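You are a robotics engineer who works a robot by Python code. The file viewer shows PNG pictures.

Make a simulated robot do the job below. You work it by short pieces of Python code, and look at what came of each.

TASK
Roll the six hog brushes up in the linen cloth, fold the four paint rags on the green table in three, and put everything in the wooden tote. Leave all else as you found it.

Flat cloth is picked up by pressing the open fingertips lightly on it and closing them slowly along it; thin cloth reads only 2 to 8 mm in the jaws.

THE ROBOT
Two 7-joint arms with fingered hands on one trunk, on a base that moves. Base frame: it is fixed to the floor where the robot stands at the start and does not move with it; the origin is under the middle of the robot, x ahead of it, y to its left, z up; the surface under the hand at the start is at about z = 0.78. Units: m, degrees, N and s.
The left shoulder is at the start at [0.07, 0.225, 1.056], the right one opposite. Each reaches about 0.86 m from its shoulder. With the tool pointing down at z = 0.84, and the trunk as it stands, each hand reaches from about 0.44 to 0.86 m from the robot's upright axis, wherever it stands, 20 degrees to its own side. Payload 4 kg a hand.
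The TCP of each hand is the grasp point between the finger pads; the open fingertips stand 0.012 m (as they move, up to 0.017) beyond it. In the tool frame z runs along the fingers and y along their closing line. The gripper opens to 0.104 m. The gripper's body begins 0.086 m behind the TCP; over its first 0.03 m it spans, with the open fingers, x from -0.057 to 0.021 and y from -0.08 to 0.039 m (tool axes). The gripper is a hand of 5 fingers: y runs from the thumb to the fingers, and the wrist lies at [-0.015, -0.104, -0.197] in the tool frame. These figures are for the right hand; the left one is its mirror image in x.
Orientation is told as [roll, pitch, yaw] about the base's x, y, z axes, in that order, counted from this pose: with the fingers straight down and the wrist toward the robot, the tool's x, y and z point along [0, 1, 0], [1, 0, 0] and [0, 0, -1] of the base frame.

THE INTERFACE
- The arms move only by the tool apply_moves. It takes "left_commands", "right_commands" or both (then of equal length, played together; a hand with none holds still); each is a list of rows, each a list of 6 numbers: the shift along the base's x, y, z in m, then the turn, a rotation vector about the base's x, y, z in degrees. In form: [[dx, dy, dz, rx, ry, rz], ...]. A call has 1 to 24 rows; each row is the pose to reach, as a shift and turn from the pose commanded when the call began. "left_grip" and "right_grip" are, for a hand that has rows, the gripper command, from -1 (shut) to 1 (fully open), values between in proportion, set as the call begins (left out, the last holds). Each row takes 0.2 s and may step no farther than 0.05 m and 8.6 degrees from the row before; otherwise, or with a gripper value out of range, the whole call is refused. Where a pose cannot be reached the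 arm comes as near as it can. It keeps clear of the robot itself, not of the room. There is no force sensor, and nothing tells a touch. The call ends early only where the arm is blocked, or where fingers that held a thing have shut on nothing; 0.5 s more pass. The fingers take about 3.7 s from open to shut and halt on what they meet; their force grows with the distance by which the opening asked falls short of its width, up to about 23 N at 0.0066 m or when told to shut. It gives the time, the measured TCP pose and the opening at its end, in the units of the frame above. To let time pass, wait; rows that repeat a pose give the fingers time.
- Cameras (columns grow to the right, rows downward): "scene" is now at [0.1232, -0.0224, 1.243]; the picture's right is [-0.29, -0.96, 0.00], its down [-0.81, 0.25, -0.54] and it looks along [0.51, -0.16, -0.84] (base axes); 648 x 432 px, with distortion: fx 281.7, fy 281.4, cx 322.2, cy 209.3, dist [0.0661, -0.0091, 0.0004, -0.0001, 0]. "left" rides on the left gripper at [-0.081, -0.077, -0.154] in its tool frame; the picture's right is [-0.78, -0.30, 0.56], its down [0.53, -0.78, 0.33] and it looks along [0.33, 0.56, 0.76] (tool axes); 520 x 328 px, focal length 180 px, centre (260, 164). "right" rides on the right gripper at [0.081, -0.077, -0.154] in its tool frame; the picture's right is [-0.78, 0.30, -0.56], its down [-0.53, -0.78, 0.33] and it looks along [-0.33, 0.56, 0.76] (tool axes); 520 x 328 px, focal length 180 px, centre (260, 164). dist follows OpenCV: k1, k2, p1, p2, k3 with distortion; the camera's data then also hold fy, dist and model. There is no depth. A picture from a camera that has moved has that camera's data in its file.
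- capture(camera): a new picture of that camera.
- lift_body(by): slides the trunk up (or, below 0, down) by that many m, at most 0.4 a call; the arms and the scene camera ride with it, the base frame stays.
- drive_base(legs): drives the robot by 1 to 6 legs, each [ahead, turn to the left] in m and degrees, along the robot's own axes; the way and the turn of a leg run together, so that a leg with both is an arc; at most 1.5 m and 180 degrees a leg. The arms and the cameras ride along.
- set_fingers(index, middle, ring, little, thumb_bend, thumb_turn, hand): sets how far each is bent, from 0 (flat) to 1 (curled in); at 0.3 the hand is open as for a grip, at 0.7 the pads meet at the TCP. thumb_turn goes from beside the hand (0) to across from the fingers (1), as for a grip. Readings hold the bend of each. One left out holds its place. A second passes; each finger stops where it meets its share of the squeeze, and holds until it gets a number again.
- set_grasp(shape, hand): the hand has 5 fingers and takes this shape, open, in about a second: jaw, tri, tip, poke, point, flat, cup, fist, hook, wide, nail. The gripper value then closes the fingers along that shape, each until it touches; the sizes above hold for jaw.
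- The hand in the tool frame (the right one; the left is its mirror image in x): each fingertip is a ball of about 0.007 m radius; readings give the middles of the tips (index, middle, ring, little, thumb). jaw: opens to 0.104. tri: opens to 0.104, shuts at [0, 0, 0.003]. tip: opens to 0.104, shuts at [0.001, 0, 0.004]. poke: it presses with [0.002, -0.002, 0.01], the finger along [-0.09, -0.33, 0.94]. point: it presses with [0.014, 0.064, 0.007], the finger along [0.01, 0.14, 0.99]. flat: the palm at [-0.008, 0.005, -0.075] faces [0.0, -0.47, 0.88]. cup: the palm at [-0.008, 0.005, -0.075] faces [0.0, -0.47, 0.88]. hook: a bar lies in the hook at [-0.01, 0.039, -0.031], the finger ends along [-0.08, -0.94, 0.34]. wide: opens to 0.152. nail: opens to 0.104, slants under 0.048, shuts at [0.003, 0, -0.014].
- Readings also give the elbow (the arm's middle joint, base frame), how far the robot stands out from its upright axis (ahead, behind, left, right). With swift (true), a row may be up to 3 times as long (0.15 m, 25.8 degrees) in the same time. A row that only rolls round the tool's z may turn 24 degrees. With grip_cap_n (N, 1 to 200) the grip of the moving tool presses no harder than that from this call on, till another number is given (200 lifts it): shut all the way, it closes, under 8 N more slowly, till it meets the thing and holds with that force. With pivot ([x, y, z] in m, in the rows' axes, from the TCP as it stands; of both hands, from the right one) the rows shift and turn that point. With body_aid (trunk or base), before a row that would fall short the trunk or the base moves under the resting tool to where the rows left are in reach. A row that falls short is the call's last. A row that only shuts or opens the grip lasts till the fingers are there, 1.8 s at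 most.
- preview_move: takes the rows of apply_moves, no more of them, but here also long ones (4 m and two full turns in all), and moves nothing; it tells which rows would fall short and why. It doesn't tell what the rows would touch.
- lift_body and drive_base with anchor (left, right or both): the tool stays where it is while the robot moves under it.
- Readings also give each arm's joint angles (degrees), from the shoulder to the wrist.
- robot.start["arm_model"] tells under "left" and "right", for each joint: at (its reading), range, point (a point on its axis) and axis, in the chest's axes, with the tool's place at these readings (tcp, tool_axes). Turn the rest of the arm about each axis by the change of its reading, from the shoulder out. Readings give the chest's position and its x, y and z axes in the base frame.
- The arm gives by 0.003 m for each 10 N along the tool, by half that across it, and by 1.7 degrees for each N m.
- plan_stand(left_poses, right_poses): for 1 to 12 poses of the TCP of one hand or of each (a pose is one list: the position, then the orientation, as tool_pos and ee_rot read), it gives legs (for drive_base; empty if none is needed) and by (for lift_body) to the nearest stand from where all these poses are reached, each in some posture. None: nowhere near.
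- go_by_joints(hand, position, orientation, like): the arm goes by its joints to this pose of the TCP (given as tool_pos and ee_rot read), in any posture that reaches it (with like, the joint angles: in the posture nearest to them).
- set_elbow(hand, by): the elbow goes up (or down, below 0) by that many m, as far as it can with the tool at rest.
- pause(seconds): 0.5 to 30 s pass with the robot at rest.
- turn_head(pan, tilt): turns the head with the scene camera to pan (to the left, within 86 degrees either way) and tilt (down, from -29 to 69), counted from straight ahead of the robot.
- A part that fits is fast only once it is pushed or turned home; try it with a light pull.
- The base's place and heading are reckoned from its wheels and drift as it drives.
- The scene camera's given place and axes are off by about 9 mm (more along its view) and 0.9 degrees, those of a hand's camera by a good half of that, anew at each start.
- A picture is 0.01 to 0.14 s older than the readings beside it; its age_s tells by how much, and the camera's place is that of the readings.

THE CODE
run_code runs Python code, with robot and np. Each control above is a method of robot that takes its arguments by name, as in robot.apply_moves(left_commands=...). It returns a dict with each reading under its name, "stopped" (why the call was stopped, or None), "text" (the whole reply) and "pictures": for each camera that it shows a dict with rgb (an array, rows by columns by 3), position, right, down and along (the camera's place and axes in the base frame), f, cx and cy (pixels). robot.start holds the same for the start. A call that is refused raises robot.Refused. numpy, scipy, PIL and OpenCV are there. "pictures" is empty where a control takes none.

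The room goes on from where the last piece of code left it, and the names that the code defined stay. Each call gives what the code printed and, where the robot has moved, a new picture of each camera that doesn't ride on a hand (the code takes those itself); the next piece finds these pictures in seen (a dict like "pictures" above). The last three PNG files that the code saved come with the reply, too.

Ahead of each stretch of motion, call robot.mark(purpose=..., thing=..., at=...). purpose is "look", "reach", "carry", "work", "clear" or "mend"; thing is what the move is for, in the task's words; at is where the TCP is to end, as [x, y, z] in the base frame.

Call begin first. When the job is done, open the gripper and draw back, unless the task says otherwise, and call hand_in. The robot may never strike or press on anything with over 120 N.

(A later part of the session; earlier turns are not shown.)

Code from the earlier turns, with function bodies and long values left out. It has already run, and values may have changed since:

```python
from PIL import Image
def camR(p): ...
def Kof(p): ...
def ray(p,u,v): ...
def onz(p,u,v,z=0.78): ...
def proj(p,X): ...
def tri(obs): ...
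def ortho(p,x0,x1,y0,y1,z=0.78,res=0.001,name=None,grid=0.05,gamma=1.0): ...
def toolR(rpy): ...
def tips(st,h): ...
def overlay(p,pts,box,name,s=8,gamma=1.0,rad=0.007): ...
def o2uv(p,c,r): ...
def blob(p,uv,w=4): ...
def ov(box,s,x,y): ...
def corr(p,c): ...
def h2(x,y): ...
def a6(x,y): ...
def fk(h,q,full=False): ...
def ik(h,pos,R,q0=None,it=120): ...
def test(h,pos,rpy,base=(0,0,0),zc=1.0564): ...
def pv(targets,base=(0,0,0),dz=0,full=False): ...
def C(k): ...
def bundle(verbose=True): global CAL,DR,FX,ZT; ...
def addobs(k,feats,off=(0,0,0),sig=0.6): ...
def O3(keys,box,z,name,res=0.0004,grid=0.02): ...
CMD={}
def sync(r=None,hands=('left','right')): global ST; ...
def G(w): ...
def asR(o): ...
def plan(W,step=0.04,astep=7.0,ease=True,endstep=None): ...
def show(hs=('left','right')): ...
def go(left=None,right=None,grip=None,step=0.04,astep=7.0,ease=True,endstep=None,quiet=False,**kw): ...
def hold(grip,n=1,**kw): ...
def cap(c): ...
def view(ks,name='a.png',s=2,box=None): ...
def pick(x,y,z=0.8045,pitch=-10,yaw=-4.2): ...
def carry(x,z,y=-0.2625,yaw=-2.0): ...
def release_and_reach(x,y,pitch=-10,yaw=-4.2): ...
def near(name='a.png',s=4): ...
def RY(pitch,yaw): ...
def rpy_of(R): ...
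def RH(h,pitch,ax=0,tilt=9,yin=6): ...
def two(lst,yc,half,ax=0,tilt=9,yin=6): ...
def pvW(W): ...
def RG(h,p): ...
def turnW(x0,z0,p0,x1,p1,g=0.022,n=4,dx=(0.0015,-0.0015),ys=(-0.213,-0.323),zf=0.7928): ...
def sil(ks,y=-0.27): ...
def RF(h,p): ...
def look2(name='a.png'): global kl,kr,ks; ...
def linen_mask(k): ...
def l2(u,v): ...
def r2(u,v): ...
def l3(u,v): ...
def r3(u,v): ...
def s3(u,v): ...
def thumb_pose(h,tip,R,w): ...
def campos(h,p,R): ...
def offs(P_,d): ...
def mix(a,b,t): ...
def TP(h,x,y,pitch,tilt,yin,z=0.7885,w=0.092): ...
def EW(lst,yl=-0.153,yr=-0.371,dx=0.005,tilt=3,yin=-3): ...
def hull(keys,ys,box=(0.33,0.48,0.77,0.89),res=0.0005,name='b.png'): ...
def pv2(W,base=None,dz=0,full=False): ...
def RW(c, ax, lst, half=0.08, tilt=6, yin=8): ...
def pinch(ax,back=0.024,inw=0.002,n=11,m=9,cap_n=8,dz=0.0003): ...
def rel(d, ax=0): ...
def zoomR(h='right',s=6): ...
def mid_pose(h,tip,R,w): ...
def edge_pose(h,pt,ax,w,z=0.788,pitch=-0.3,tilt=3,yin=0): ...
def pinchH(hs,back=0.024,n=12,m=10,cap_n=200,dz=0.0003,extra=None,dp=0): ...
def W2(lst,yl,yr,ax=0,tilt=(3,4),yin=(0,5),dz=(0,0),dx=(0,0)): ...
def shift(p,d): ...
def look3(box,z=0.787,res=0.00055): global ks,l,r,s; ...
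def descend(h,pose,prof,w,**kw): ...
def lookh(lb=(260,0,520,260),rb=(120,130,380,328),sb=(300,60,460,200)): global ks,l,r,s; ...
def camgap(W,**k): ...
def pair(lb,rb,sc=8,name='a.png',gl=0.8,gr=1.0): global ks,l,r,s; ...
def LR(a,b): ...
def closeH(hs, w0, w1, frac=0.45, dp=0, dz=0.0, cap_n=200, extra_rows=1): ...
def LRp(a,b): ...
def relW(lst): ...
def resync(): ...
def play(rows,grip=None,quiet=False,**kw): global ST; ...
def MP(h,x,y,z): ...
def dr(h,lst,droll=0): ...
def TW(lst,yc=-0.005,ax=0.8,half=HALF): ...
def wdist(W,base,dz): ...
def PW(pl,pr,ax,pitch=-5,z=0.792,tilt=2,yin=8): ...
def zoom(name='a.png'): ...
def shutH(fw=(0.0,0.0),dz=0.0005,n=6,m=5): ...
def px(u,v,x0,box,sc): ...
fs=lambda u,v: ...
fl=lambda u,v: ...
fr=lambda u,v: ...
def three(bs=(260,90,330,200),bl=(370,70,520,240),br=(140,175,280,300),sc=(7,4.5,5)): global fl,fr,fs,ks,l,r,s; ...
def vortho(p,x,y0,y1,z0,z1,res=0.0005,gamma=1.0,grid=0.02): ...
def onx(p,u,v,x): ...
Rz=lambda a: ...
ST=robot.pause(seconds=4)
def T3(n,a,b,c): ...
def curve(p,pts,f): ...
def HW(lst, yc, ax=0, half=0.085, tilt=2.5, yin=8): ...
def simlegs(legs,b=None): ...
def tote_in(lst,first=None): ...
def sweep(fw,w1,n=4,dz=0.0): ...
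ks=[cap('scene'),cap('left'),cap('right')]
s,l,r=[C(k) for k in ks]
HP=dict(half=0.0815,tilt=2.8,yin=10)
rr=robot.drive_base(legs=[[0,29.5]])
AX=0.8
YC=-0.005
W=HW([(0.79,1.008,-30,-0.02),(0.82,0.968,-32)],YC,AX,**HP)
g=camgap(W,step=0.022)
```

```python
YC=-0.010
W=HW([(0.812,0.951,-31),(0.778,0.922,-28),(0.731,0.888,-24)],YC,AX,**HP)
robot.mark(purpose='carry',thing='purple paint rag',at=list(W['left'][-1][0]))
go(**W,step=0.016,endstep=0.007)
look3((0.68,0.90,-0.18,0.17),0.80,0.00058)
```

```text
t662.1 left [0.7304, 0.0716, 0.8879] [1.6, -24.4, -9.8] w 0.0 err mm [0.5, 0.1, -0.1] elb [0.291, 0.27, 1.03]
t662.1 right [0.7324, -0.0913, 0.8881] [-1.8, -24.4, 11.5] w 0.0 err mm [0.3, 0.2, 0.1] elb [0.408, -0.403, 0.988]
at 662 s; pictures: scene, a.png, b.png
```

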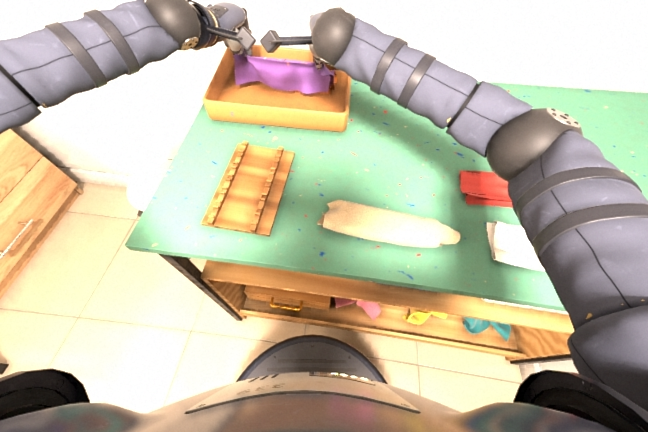

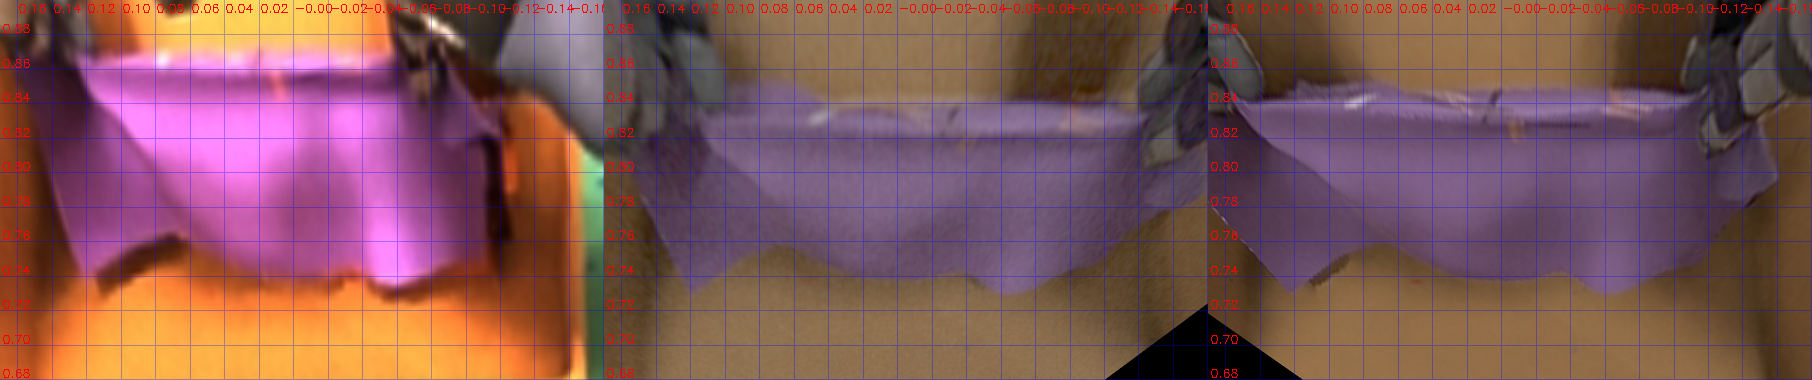

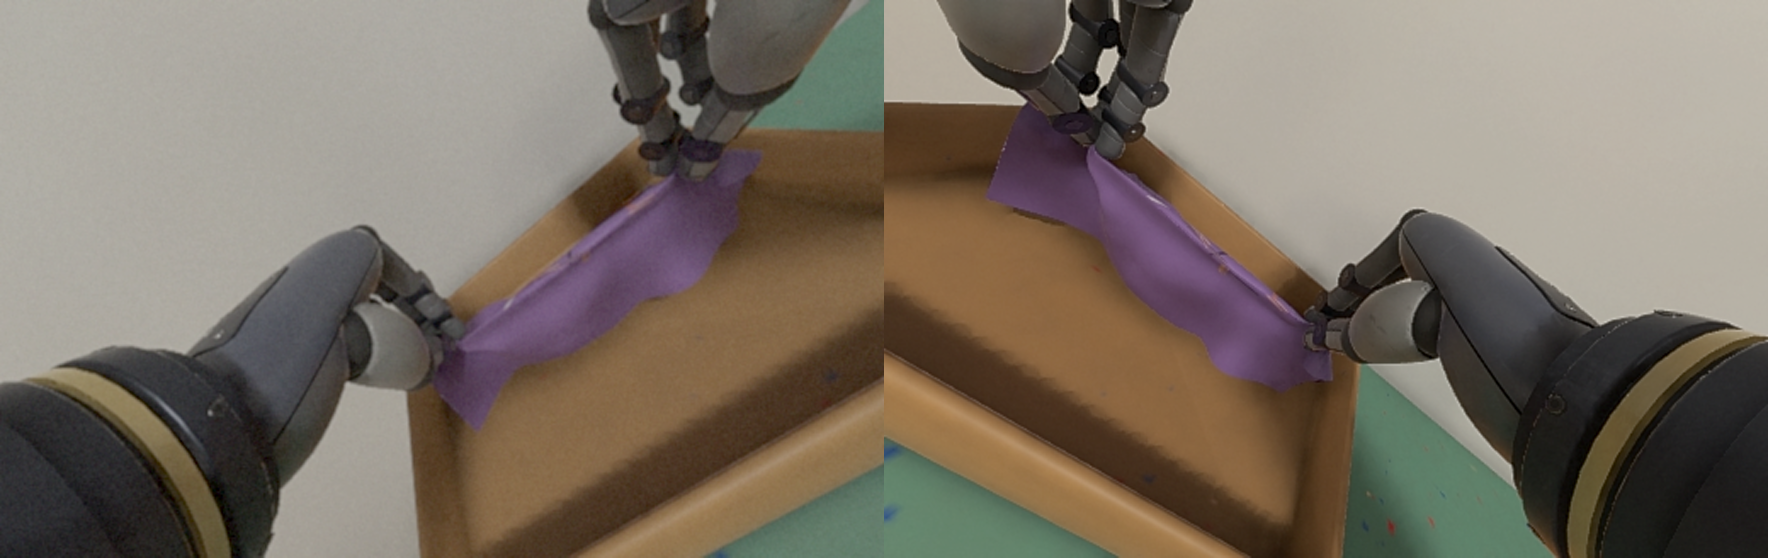

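```python
W=HW([(0.739,0.875,-24),(0.777,0.845,-25),(0.820,0.820,-26)],YC,AX,**HP); print(pv2(W))
robot.mark(purpose='carry',thing='purple paint rag',at=list(W['left'][-1][0]))
go(**W,step=0.016,endstep=0.006)
look3((0.68,0.90,-0.18,0.17),0.803,0.00058)
```

```text
every row is in reach
t664.8 left [0.8186, 0.0715, 0.8204] [2.3, -25.9, -10.5] w 0.0 err mm [-0.3, 0.0, 0.4] elb [0.342, 0.172, 1.005]
t664.8 right [0.8207, -0.0908, 0.8206] [-2.0, -26.0, 11.9] w 0.0 err mm [-0.4, 0.7, 0.6] elb [0.401, -0.326, 0.981]
at 665 s; pictures: scene, a.png, b.png
```

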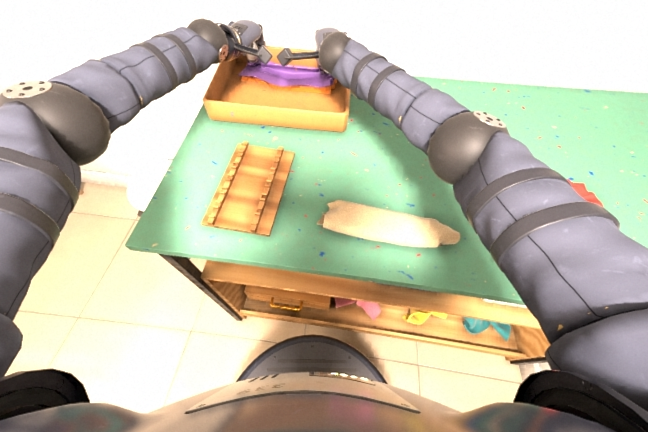

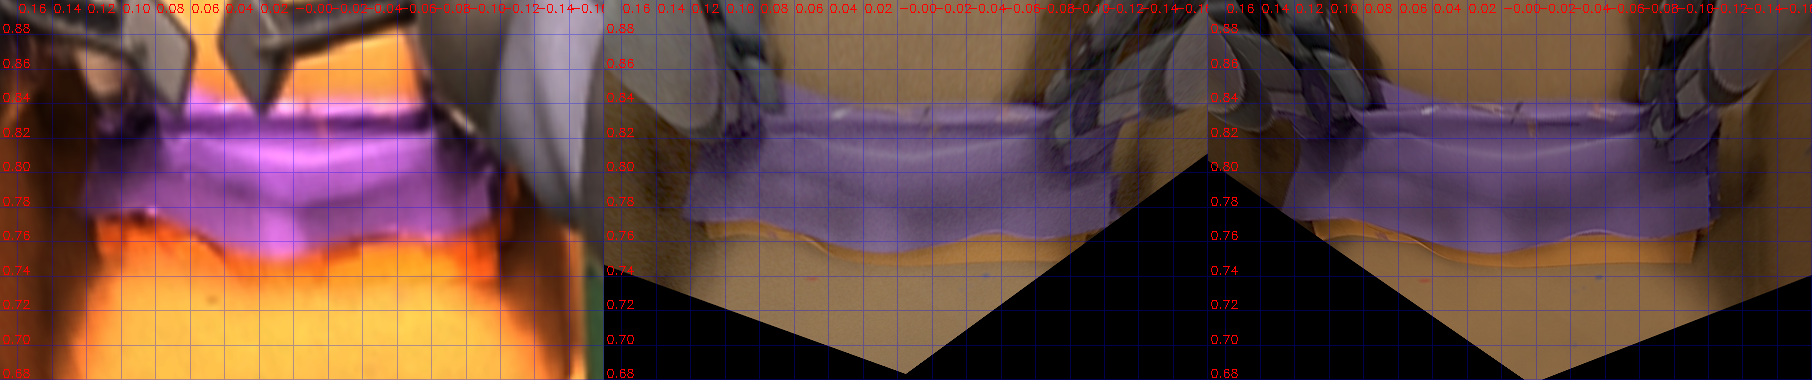

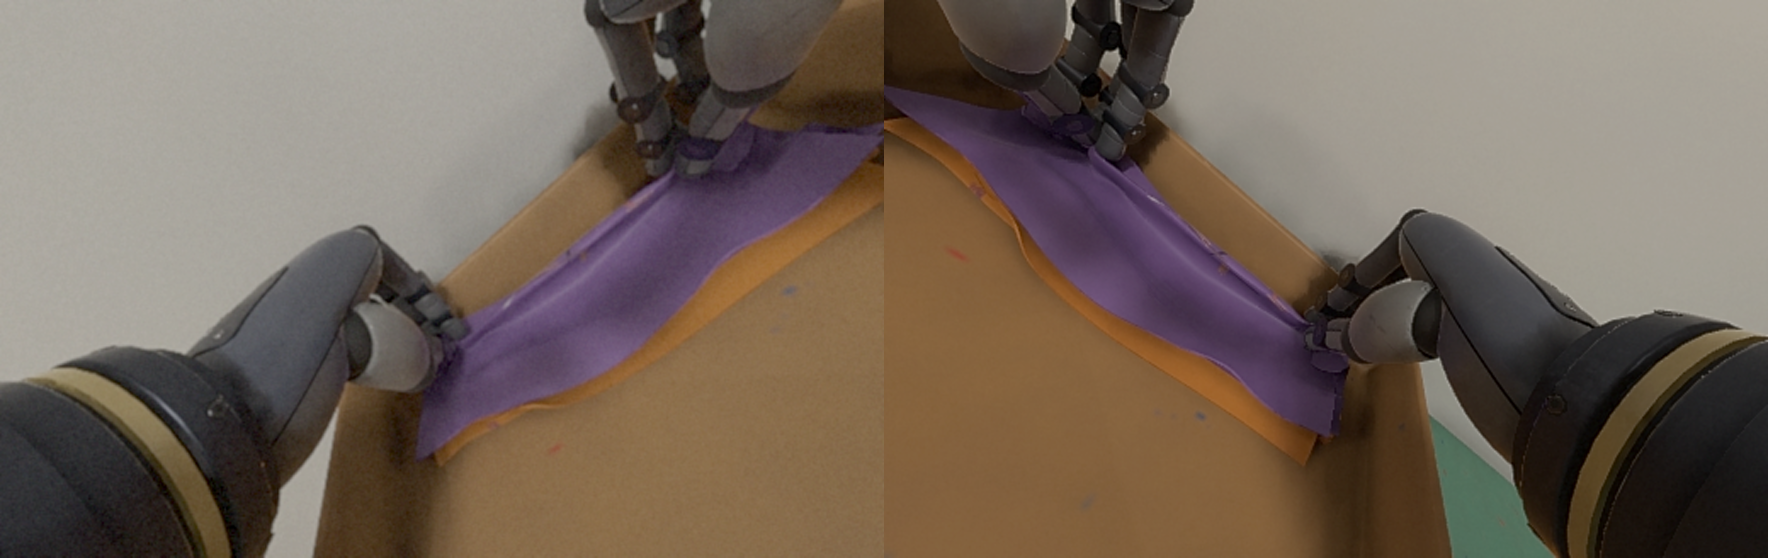

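```python
def release(x,z,HP,w=0.027,end=(0.745,0.925,-14)):
    W=HW([(x,z+0.005,-26),(x,z+0.019,-26),(x-0.009,z+0.05,-25),end],YC,AX,**HP)
    r1=plan(HW([(x,z+0.006,-26)],YC,AX,**HP),step=0.0016,ease=False); r2=plan(W,step=0.02)
    k=r2['left'][:,2]>0.008
    play({h:np.vstack([r1[h],r2[h][k]]) for h in r1},{'left':G(w),'right':G(w)})
robot.mark(purpose='clear',thing='purple paint rag',at=[0.745,0.072,0.925])
release(0.82,0.82,HP)
look3((0.68,0.90,-0.18,0.17),0.803,0.00058)
```

```text
t667.9 left [0.7439, 0.0723, 0.9251] [-0.3, -14.5, -9.5] w 0.027 err mm [0.0, 0.8, 0.1] elb [0.315, 0.239, 1.075]
t667.9 right [0.746, -0.0904, 0.9258] [0.4, -14.1, 10.9] w 0.0285 err mm [-0.1, 1.1, 0.8] elb [0.415, -0.375, 1.029]
at 668 s; pictures: scene, a.png, b.png
```

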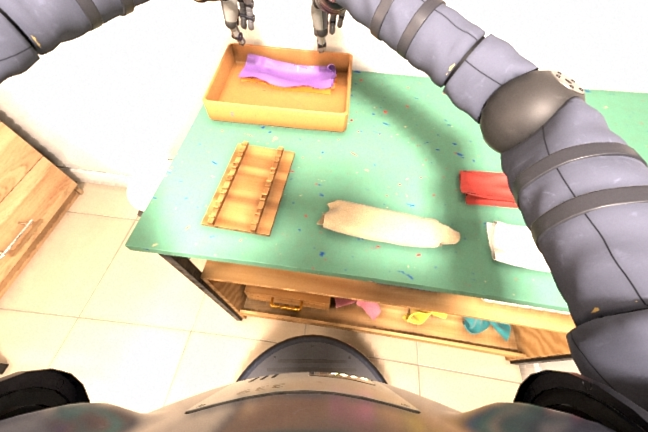

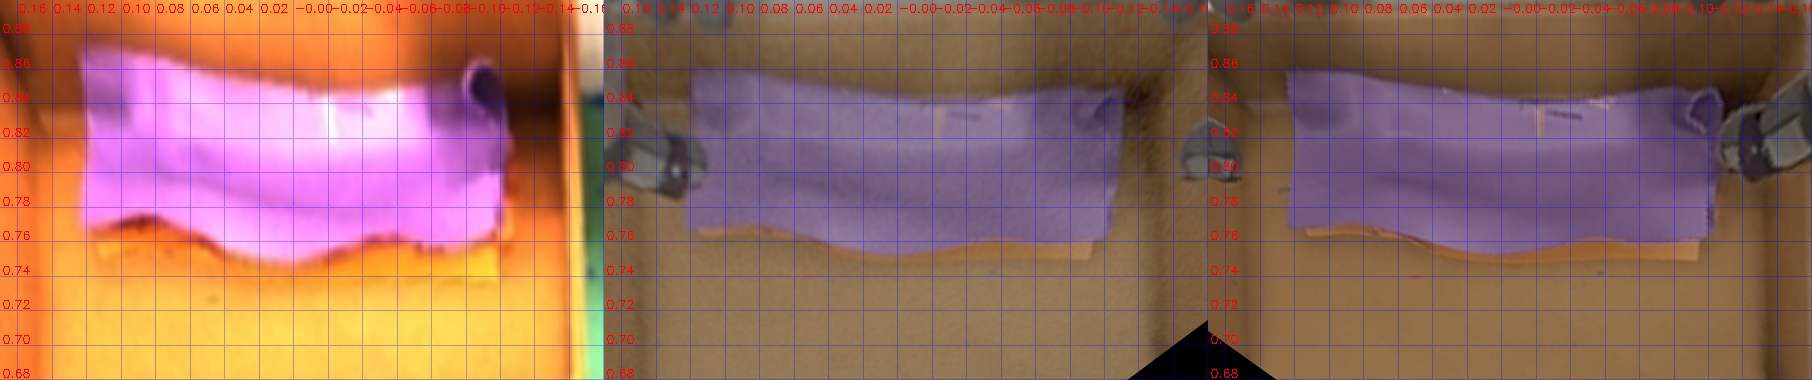

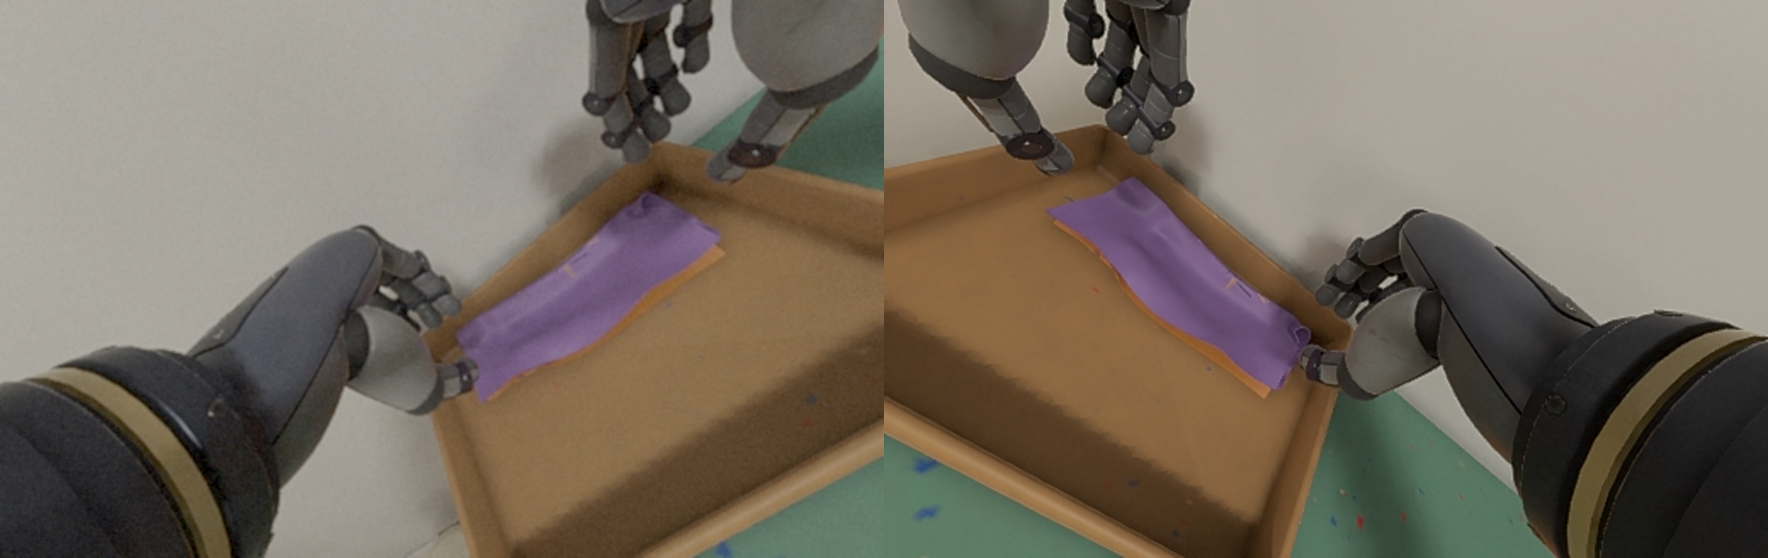

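```python
robot.mark(purpose='reach',thing='red paint rag',at=[0.48,-0.46,0.875])
rr=robot.drive_base(legs=[[0,-32]]); sync(rr); print(rr['stopped'],rr['robot x, y, heading'])
W=HW([(0.485,0.875,-6)],-0.545,0,tilt=2,yin=9)
print(pv2(W),camgap(W).min(1))
if not rr['stopped'] and camgap(W)[0].min()>0.038:
    go(**W)
look3((0.42,0.59,-0.70,-0.39),0.79,0.00052)
```

```text
None [-0.0101, -0.1672, -25.7]
every row is in reach [0.039 0.159]
t672.3 left [0.4853, -0.4598, 0.8751] [-1.0, -6.2, -8.7] w 0.027 err mm [0.3, 0.2, 0.1] elb [0.456, -0.126, 1.075]
t672.3 right [0.4848, -0.6303, 0.8749] [1.0, -6.6, 9.0] w 0.0285 err mm [-0.2, -0.3, -0.1] elb [0.062, -0.709, 0.992]
at 672 s; pictures: scene, a.png, b.png
```

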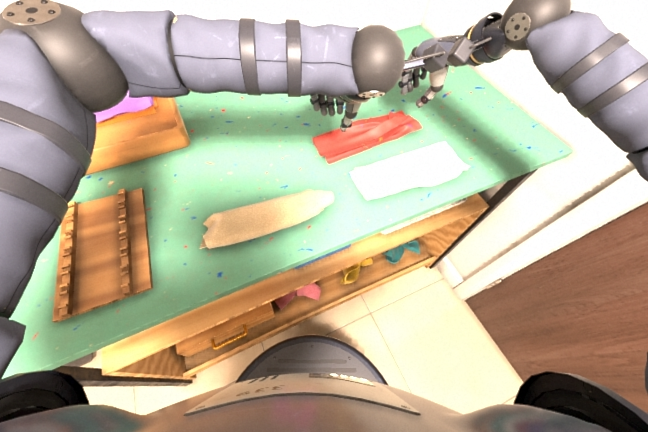

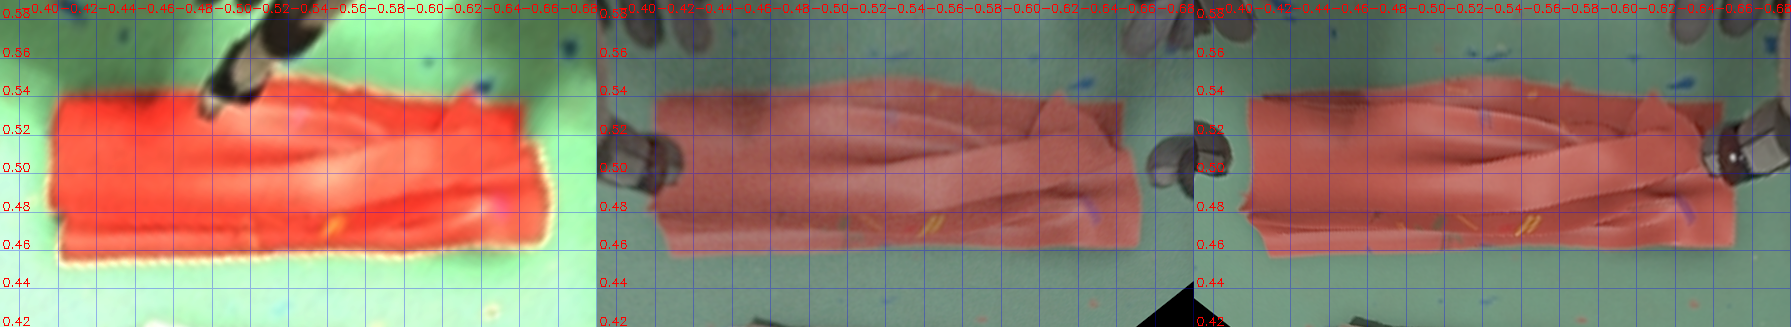

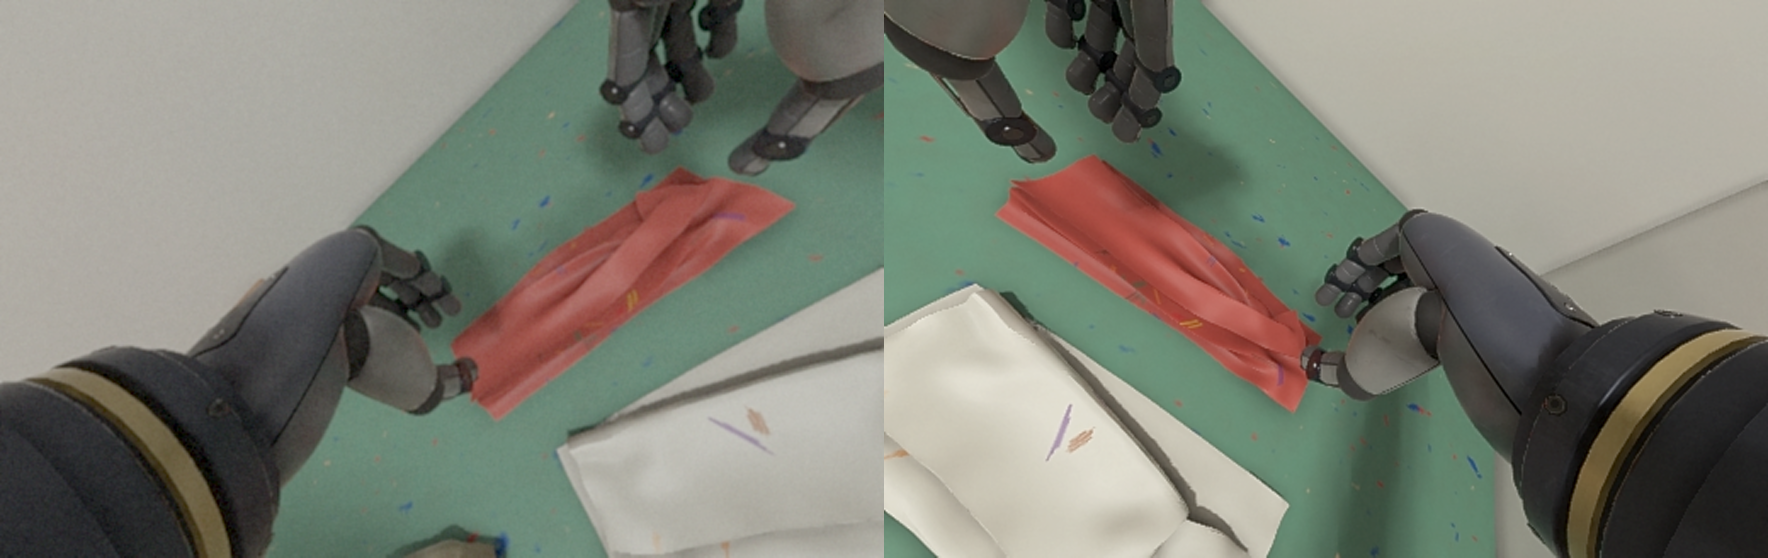

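```python
ims=[ortho(c,0.44,0.56,-0.69,-0.40,z=0.788,res=0.0002,grid=0.02,gamma=g) for c,g in ((l,0.8),(r,0.9))]
Image.fromarray(np.vstack(ims)).save('a.png')
Image.fromarray(np.hstack([overlay(r,[],(55,80,155,170),None,9,0.8),overlay(l,[],(370,90,470,180),None,9,0.7)])).save('b.png')
```

```text
at 672 s; pictures: a.png, b.png
```

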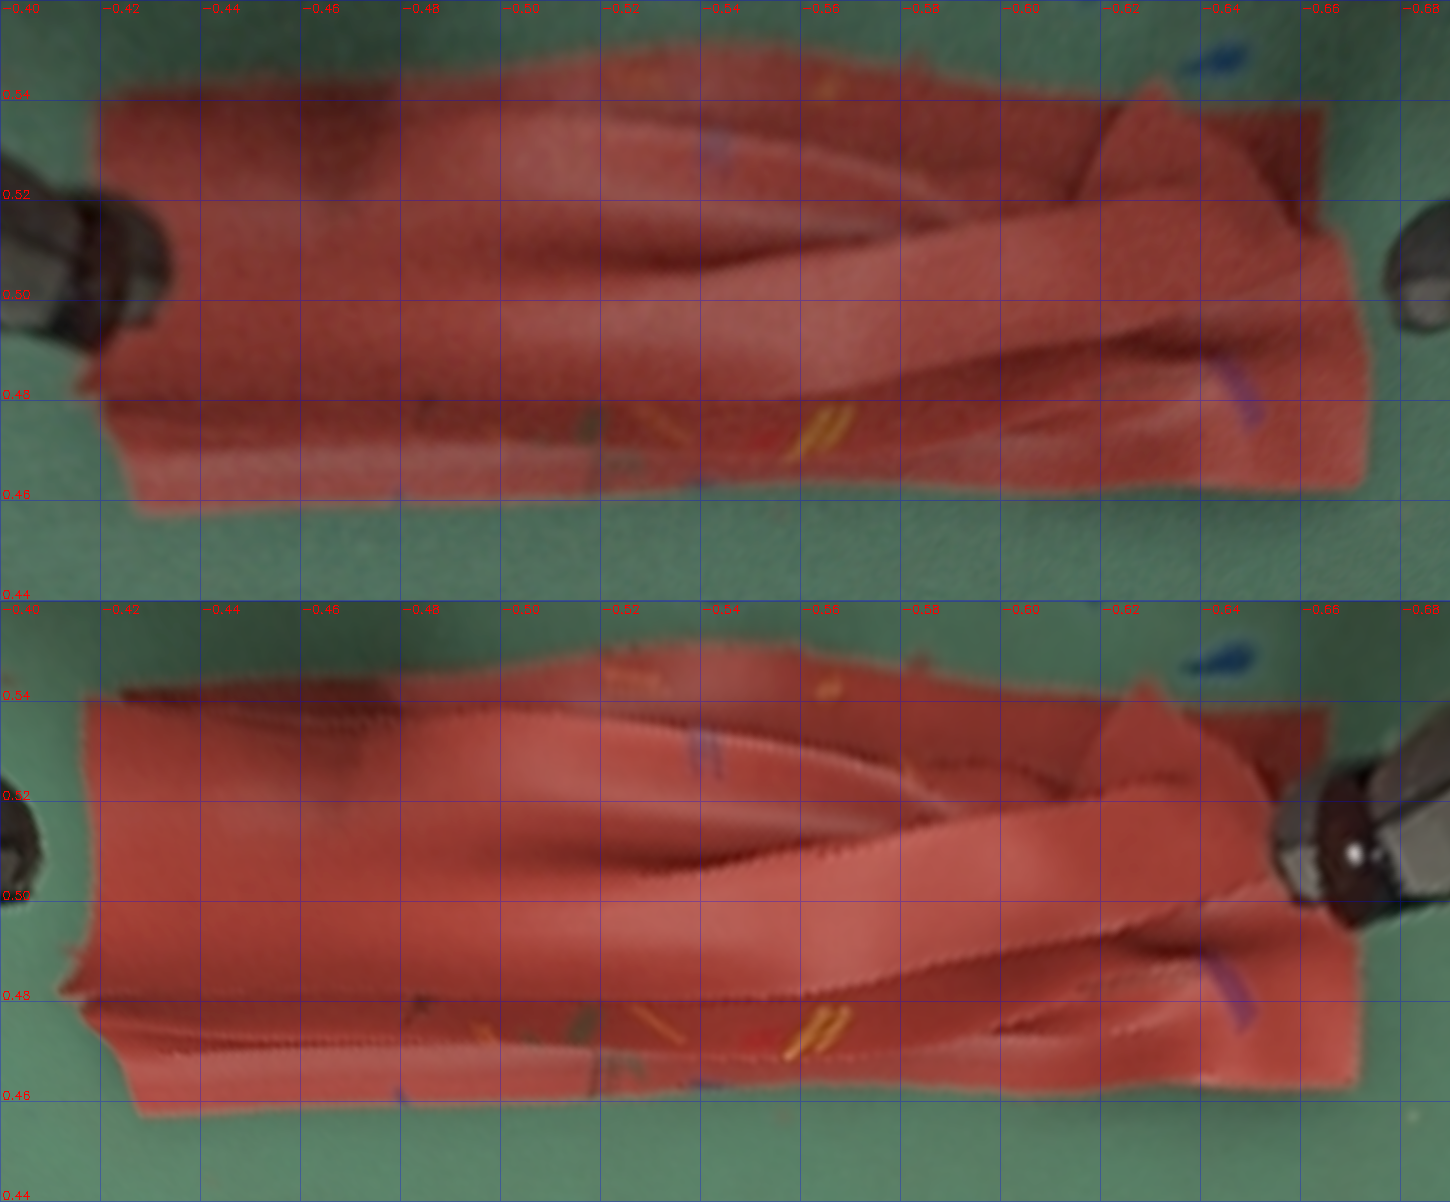

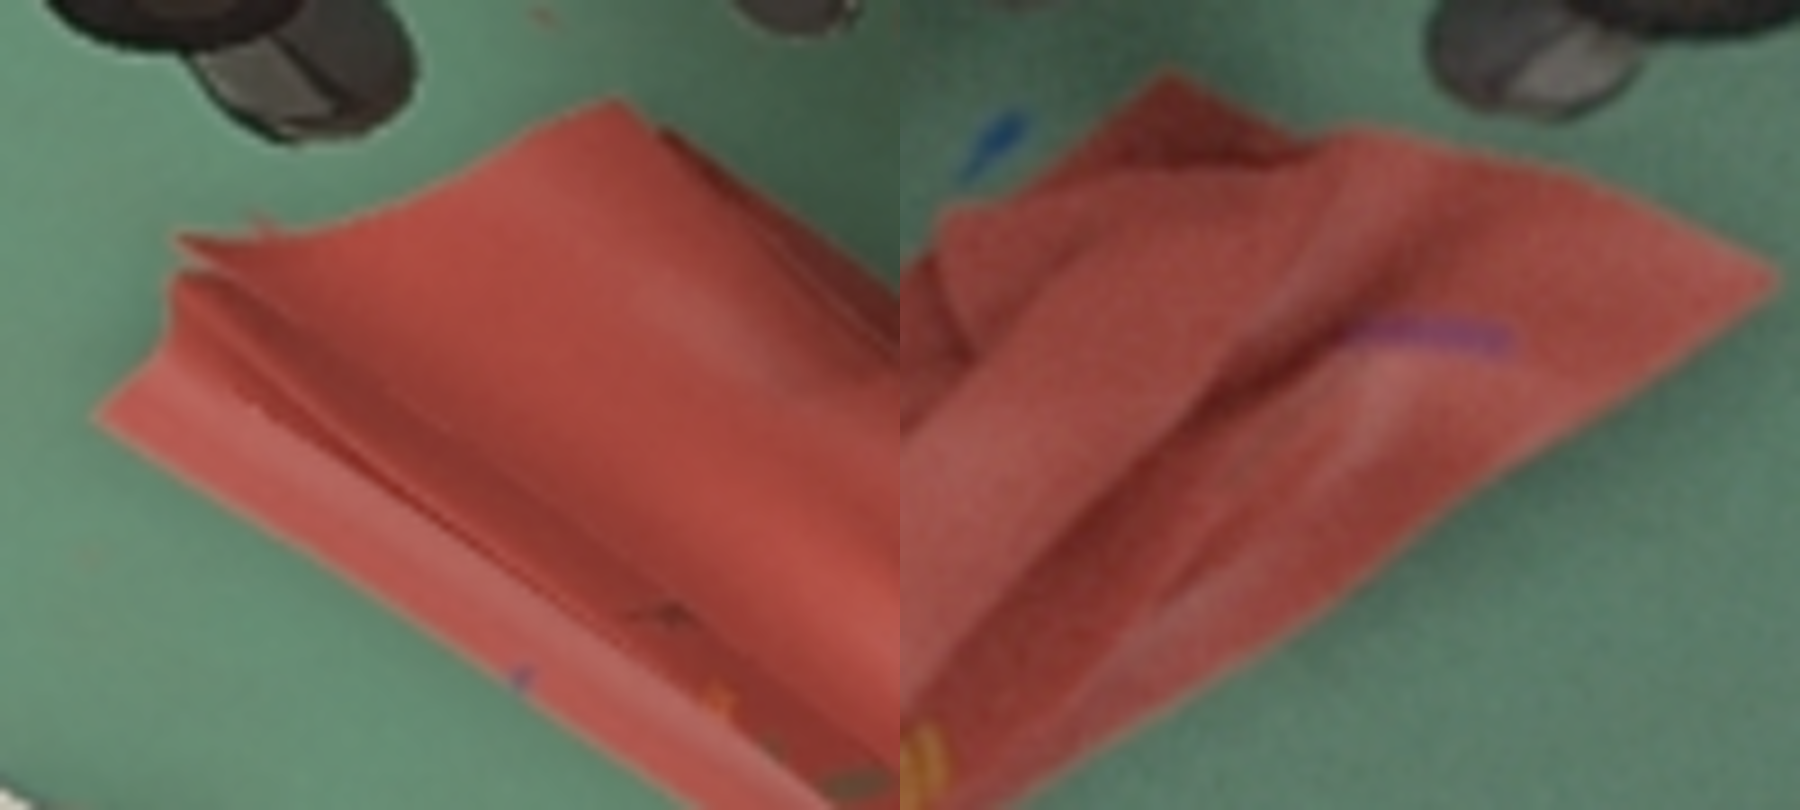

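```python
AX=1.0
Q=PW((0.4565,-0.465),(0.467,-0.631),AX,tilt=2,yin=10.5)
W={h:[offs(Q[h],[0.002,0,0.03]),Q[h]] for h in Q}
print(camgap(W).min(1),pv2(W))
robot.mark(purpose='reach',thing='red paint rag',at=list(Q['left'][0]))
go(**W,endstep=0.005)
sweep(0.0125,0.015,3)
look3((0.42,0.59,-0.70,-0.39),0.79,0.00052); zoom('b.png')
```

```text
[0.045 0.166] every row is in reach
t673.8 left [0.4554, -0.4657, 0.7942] [-1.3, -5.1, -9.4] w 0.0274 err mm [-1.1, -0.7, 2.2] elb [0.448, -0.14, 1.028]
t673.8 right [0.4665, -0.6305, 0.7943] [1.2, -5.5, 11.3] w 0.0286 err mm [-0.5, 0.5, 2.3] elb [0.042, -0.707, 0.965]
t674.9 left [0.4686, -0.4644, 0.7927] [-1.1, -5.1, -9.3] w 0.0139 err mm [-0.4, 0.4, 0.7] elb [0.45, -0.136, 1.031]
t674.9 right [0.4792, -0.6308, 0.7922] [1.2, -5.5, 11.3] w 0.0134 err mm [-0.3, -0.0, 0.2] elb [0.054, -0.703, 0.964]
left [[-0.0056, 0.0098, 0.0024], [0.0111, 0.0105, 0.0022], [-0.0017, -0.0039, -0.0008]]
right [[0.0058, 0.0092, 0.0022], [-0.0112, 0.011, 0.0029], [0.0017, -0.004, -0.0012]]
at 675 s; pictures: scene, a.png, b.png
```

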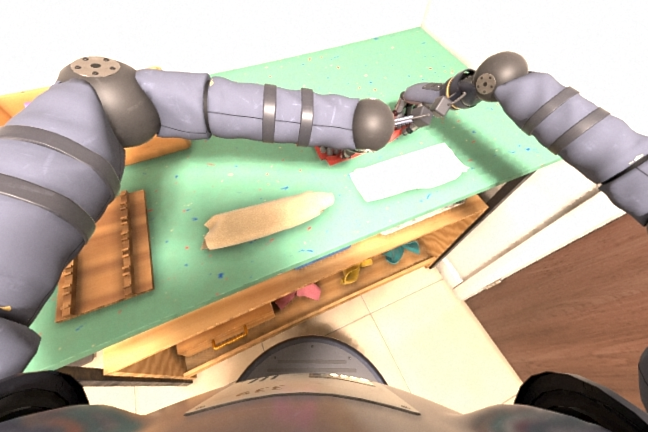

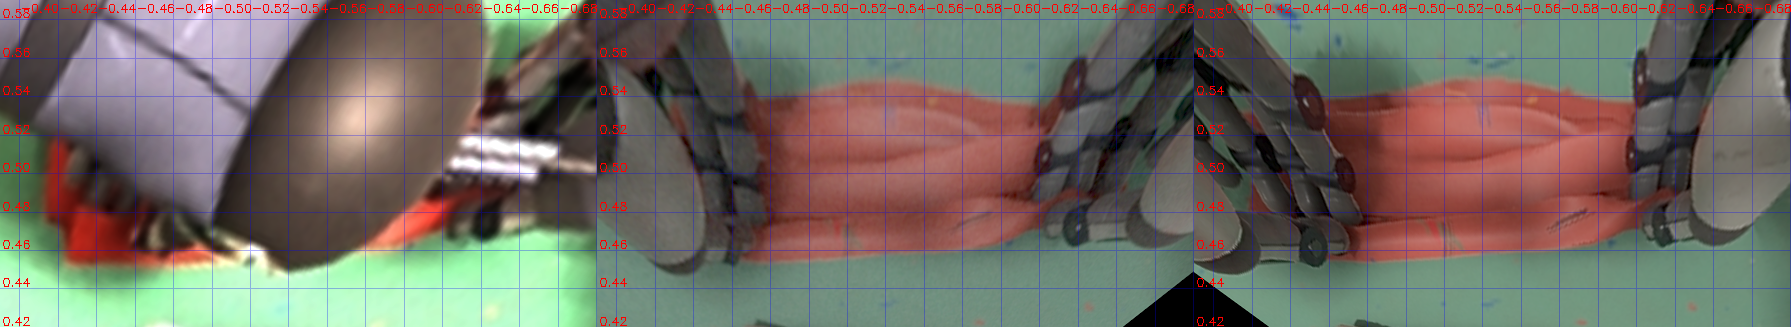

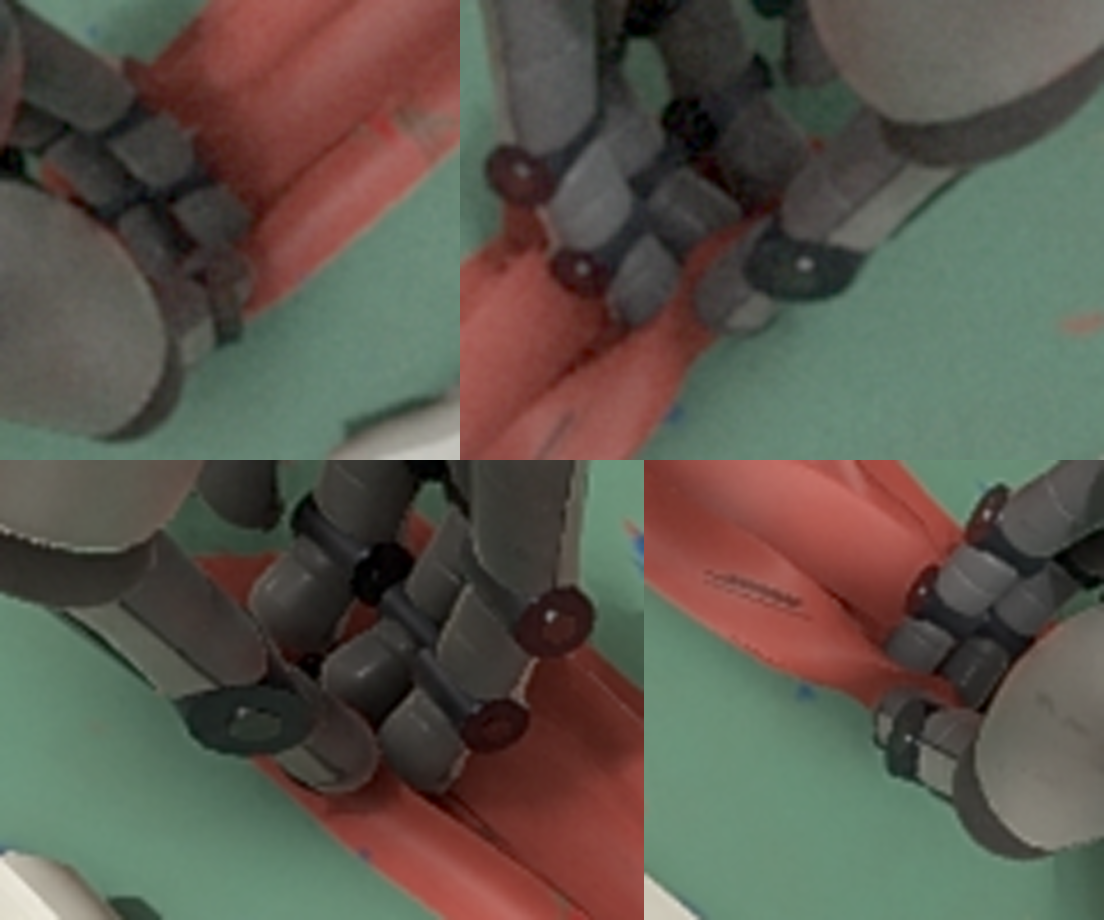

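```python
pl,Rl=CMD['left']; pr,Rr_=CMD['right']
Rg=RH('left',-8,AX,2,10.5); pg=np.array([0.459,-0.465,0.7925])
robot.mark(purpose='mend',thing='red paint rag',at=list(pg))
rowsL=plan({'left':[(pl+[-0.001,0,0.005],Rl),(pg+[0,0,0.007],Rg),(pg,Rg)]},step=0.005,ease=False)['left']; n=len(rowsL)
rowsR=np.c_[np.minimum(1,np.arange(1,n+1)/2)[:,None]*[0.003,0,0],np.zeros((n,3))]
play({'left':rowsL,'right':rowsR},{'left':G(0.022),'right':-1},grip_cap_n=200)
for h in ('left','right'): print(h,np.array(ST[h+'_fingertips'])[[0,1,4]].tolist())
look3((0.42,0.59,-0.70,-0.39),0.79,0.00052); zoom('b.png')
```

```text
t676.8 left [0.458, -0.4649, 0.7947] [-0.5, -8.0, -9.4] w 0.0219 err mm [-1.0, 0.1, 2.2] elb [0.446, -0.144, 1.031]
t676.8 right [0.4817, -0.6302, 0.7936] [1.2, -5.6, 11.3] w 0.0018 err mm [-0.8, 0.6, 1.6] elb [0.056, -0.702, 0.964]
left [[-0.0057, 0.0181, 0.0039], [0.011, 0.0178, 0.0036], [0.0005, -0.0186, 0.0024]]
right [[0.0019, 0.0079, 0.0026], [-0.0103, 0.004, 0.0023], [-0.0022, -0.0049, 0.0005]]
at 677 s; pictures: scene, a.png, b.png
```

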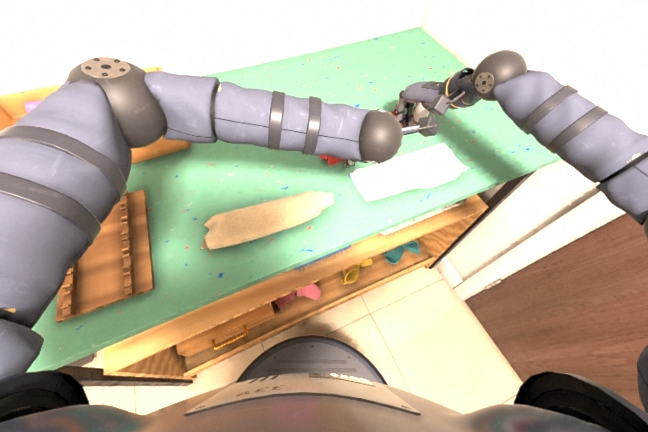

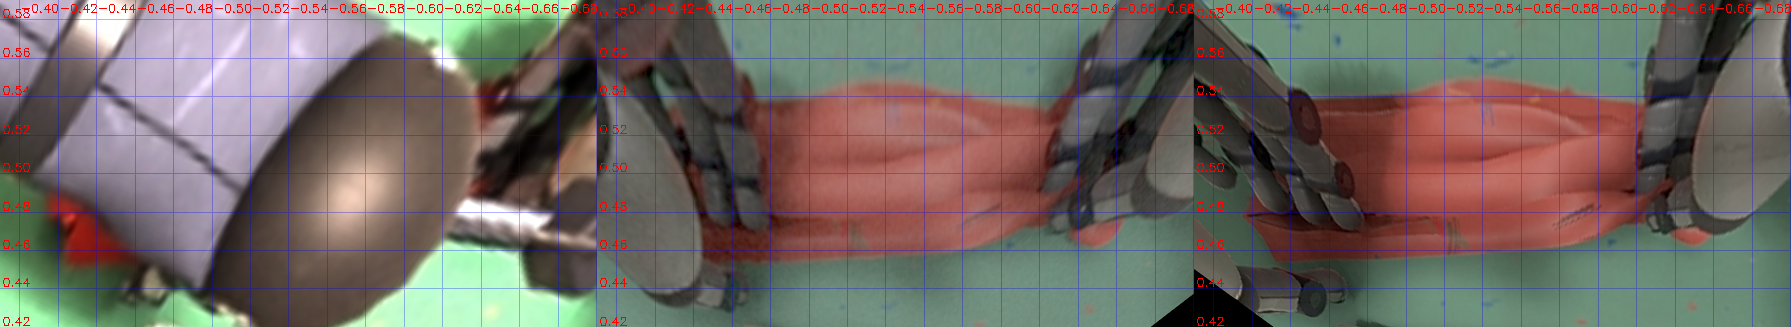

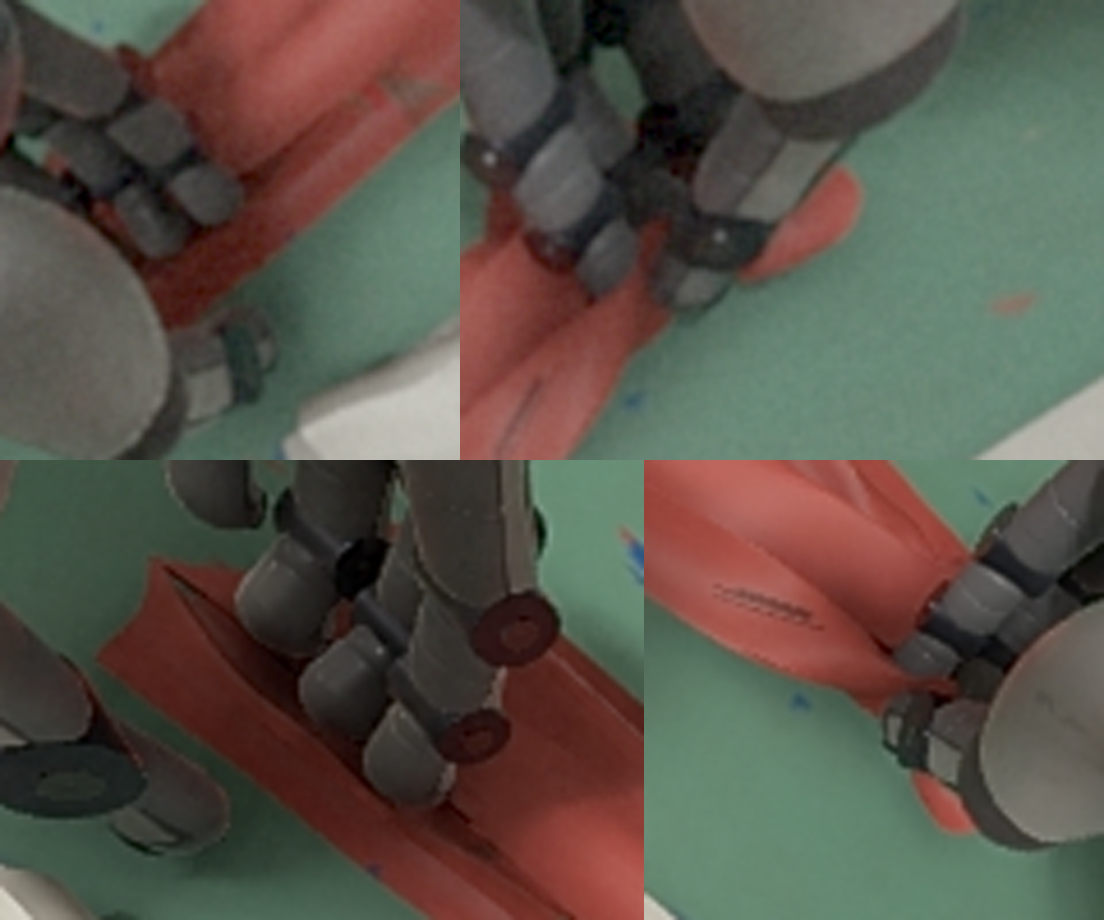

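```python
play({'left':np.array([[0.0,0,0.0016,0,0,0],[0.003,0,0.0016,0,0,0],[0.0065,0,0.0015,0,0,0]])},{'left':G(0.0135)},grip_cap_n=200)
print(np.array(ST['left_fingertips'])[[0,1,4]].tolist())
look3((0.42,0.59,-0.70,-0.39),0.79,0.00052); zoom('b.png')
```

```text
t677.9 left [0.4655, -0.465, 0.7947] [-0.6, -8.3, -9.4] w 0.0125 err mm [0.0, 0.0, 0.7] elb [0.447, -0.141, 1.031]
[[-0.006, 0.009, 0.0037], [0.011, 0.0138, 0.0028], [-0.0012, -0.0086, 0.0014]]
at 678 s; pictures: scene, a.png, b.png
```

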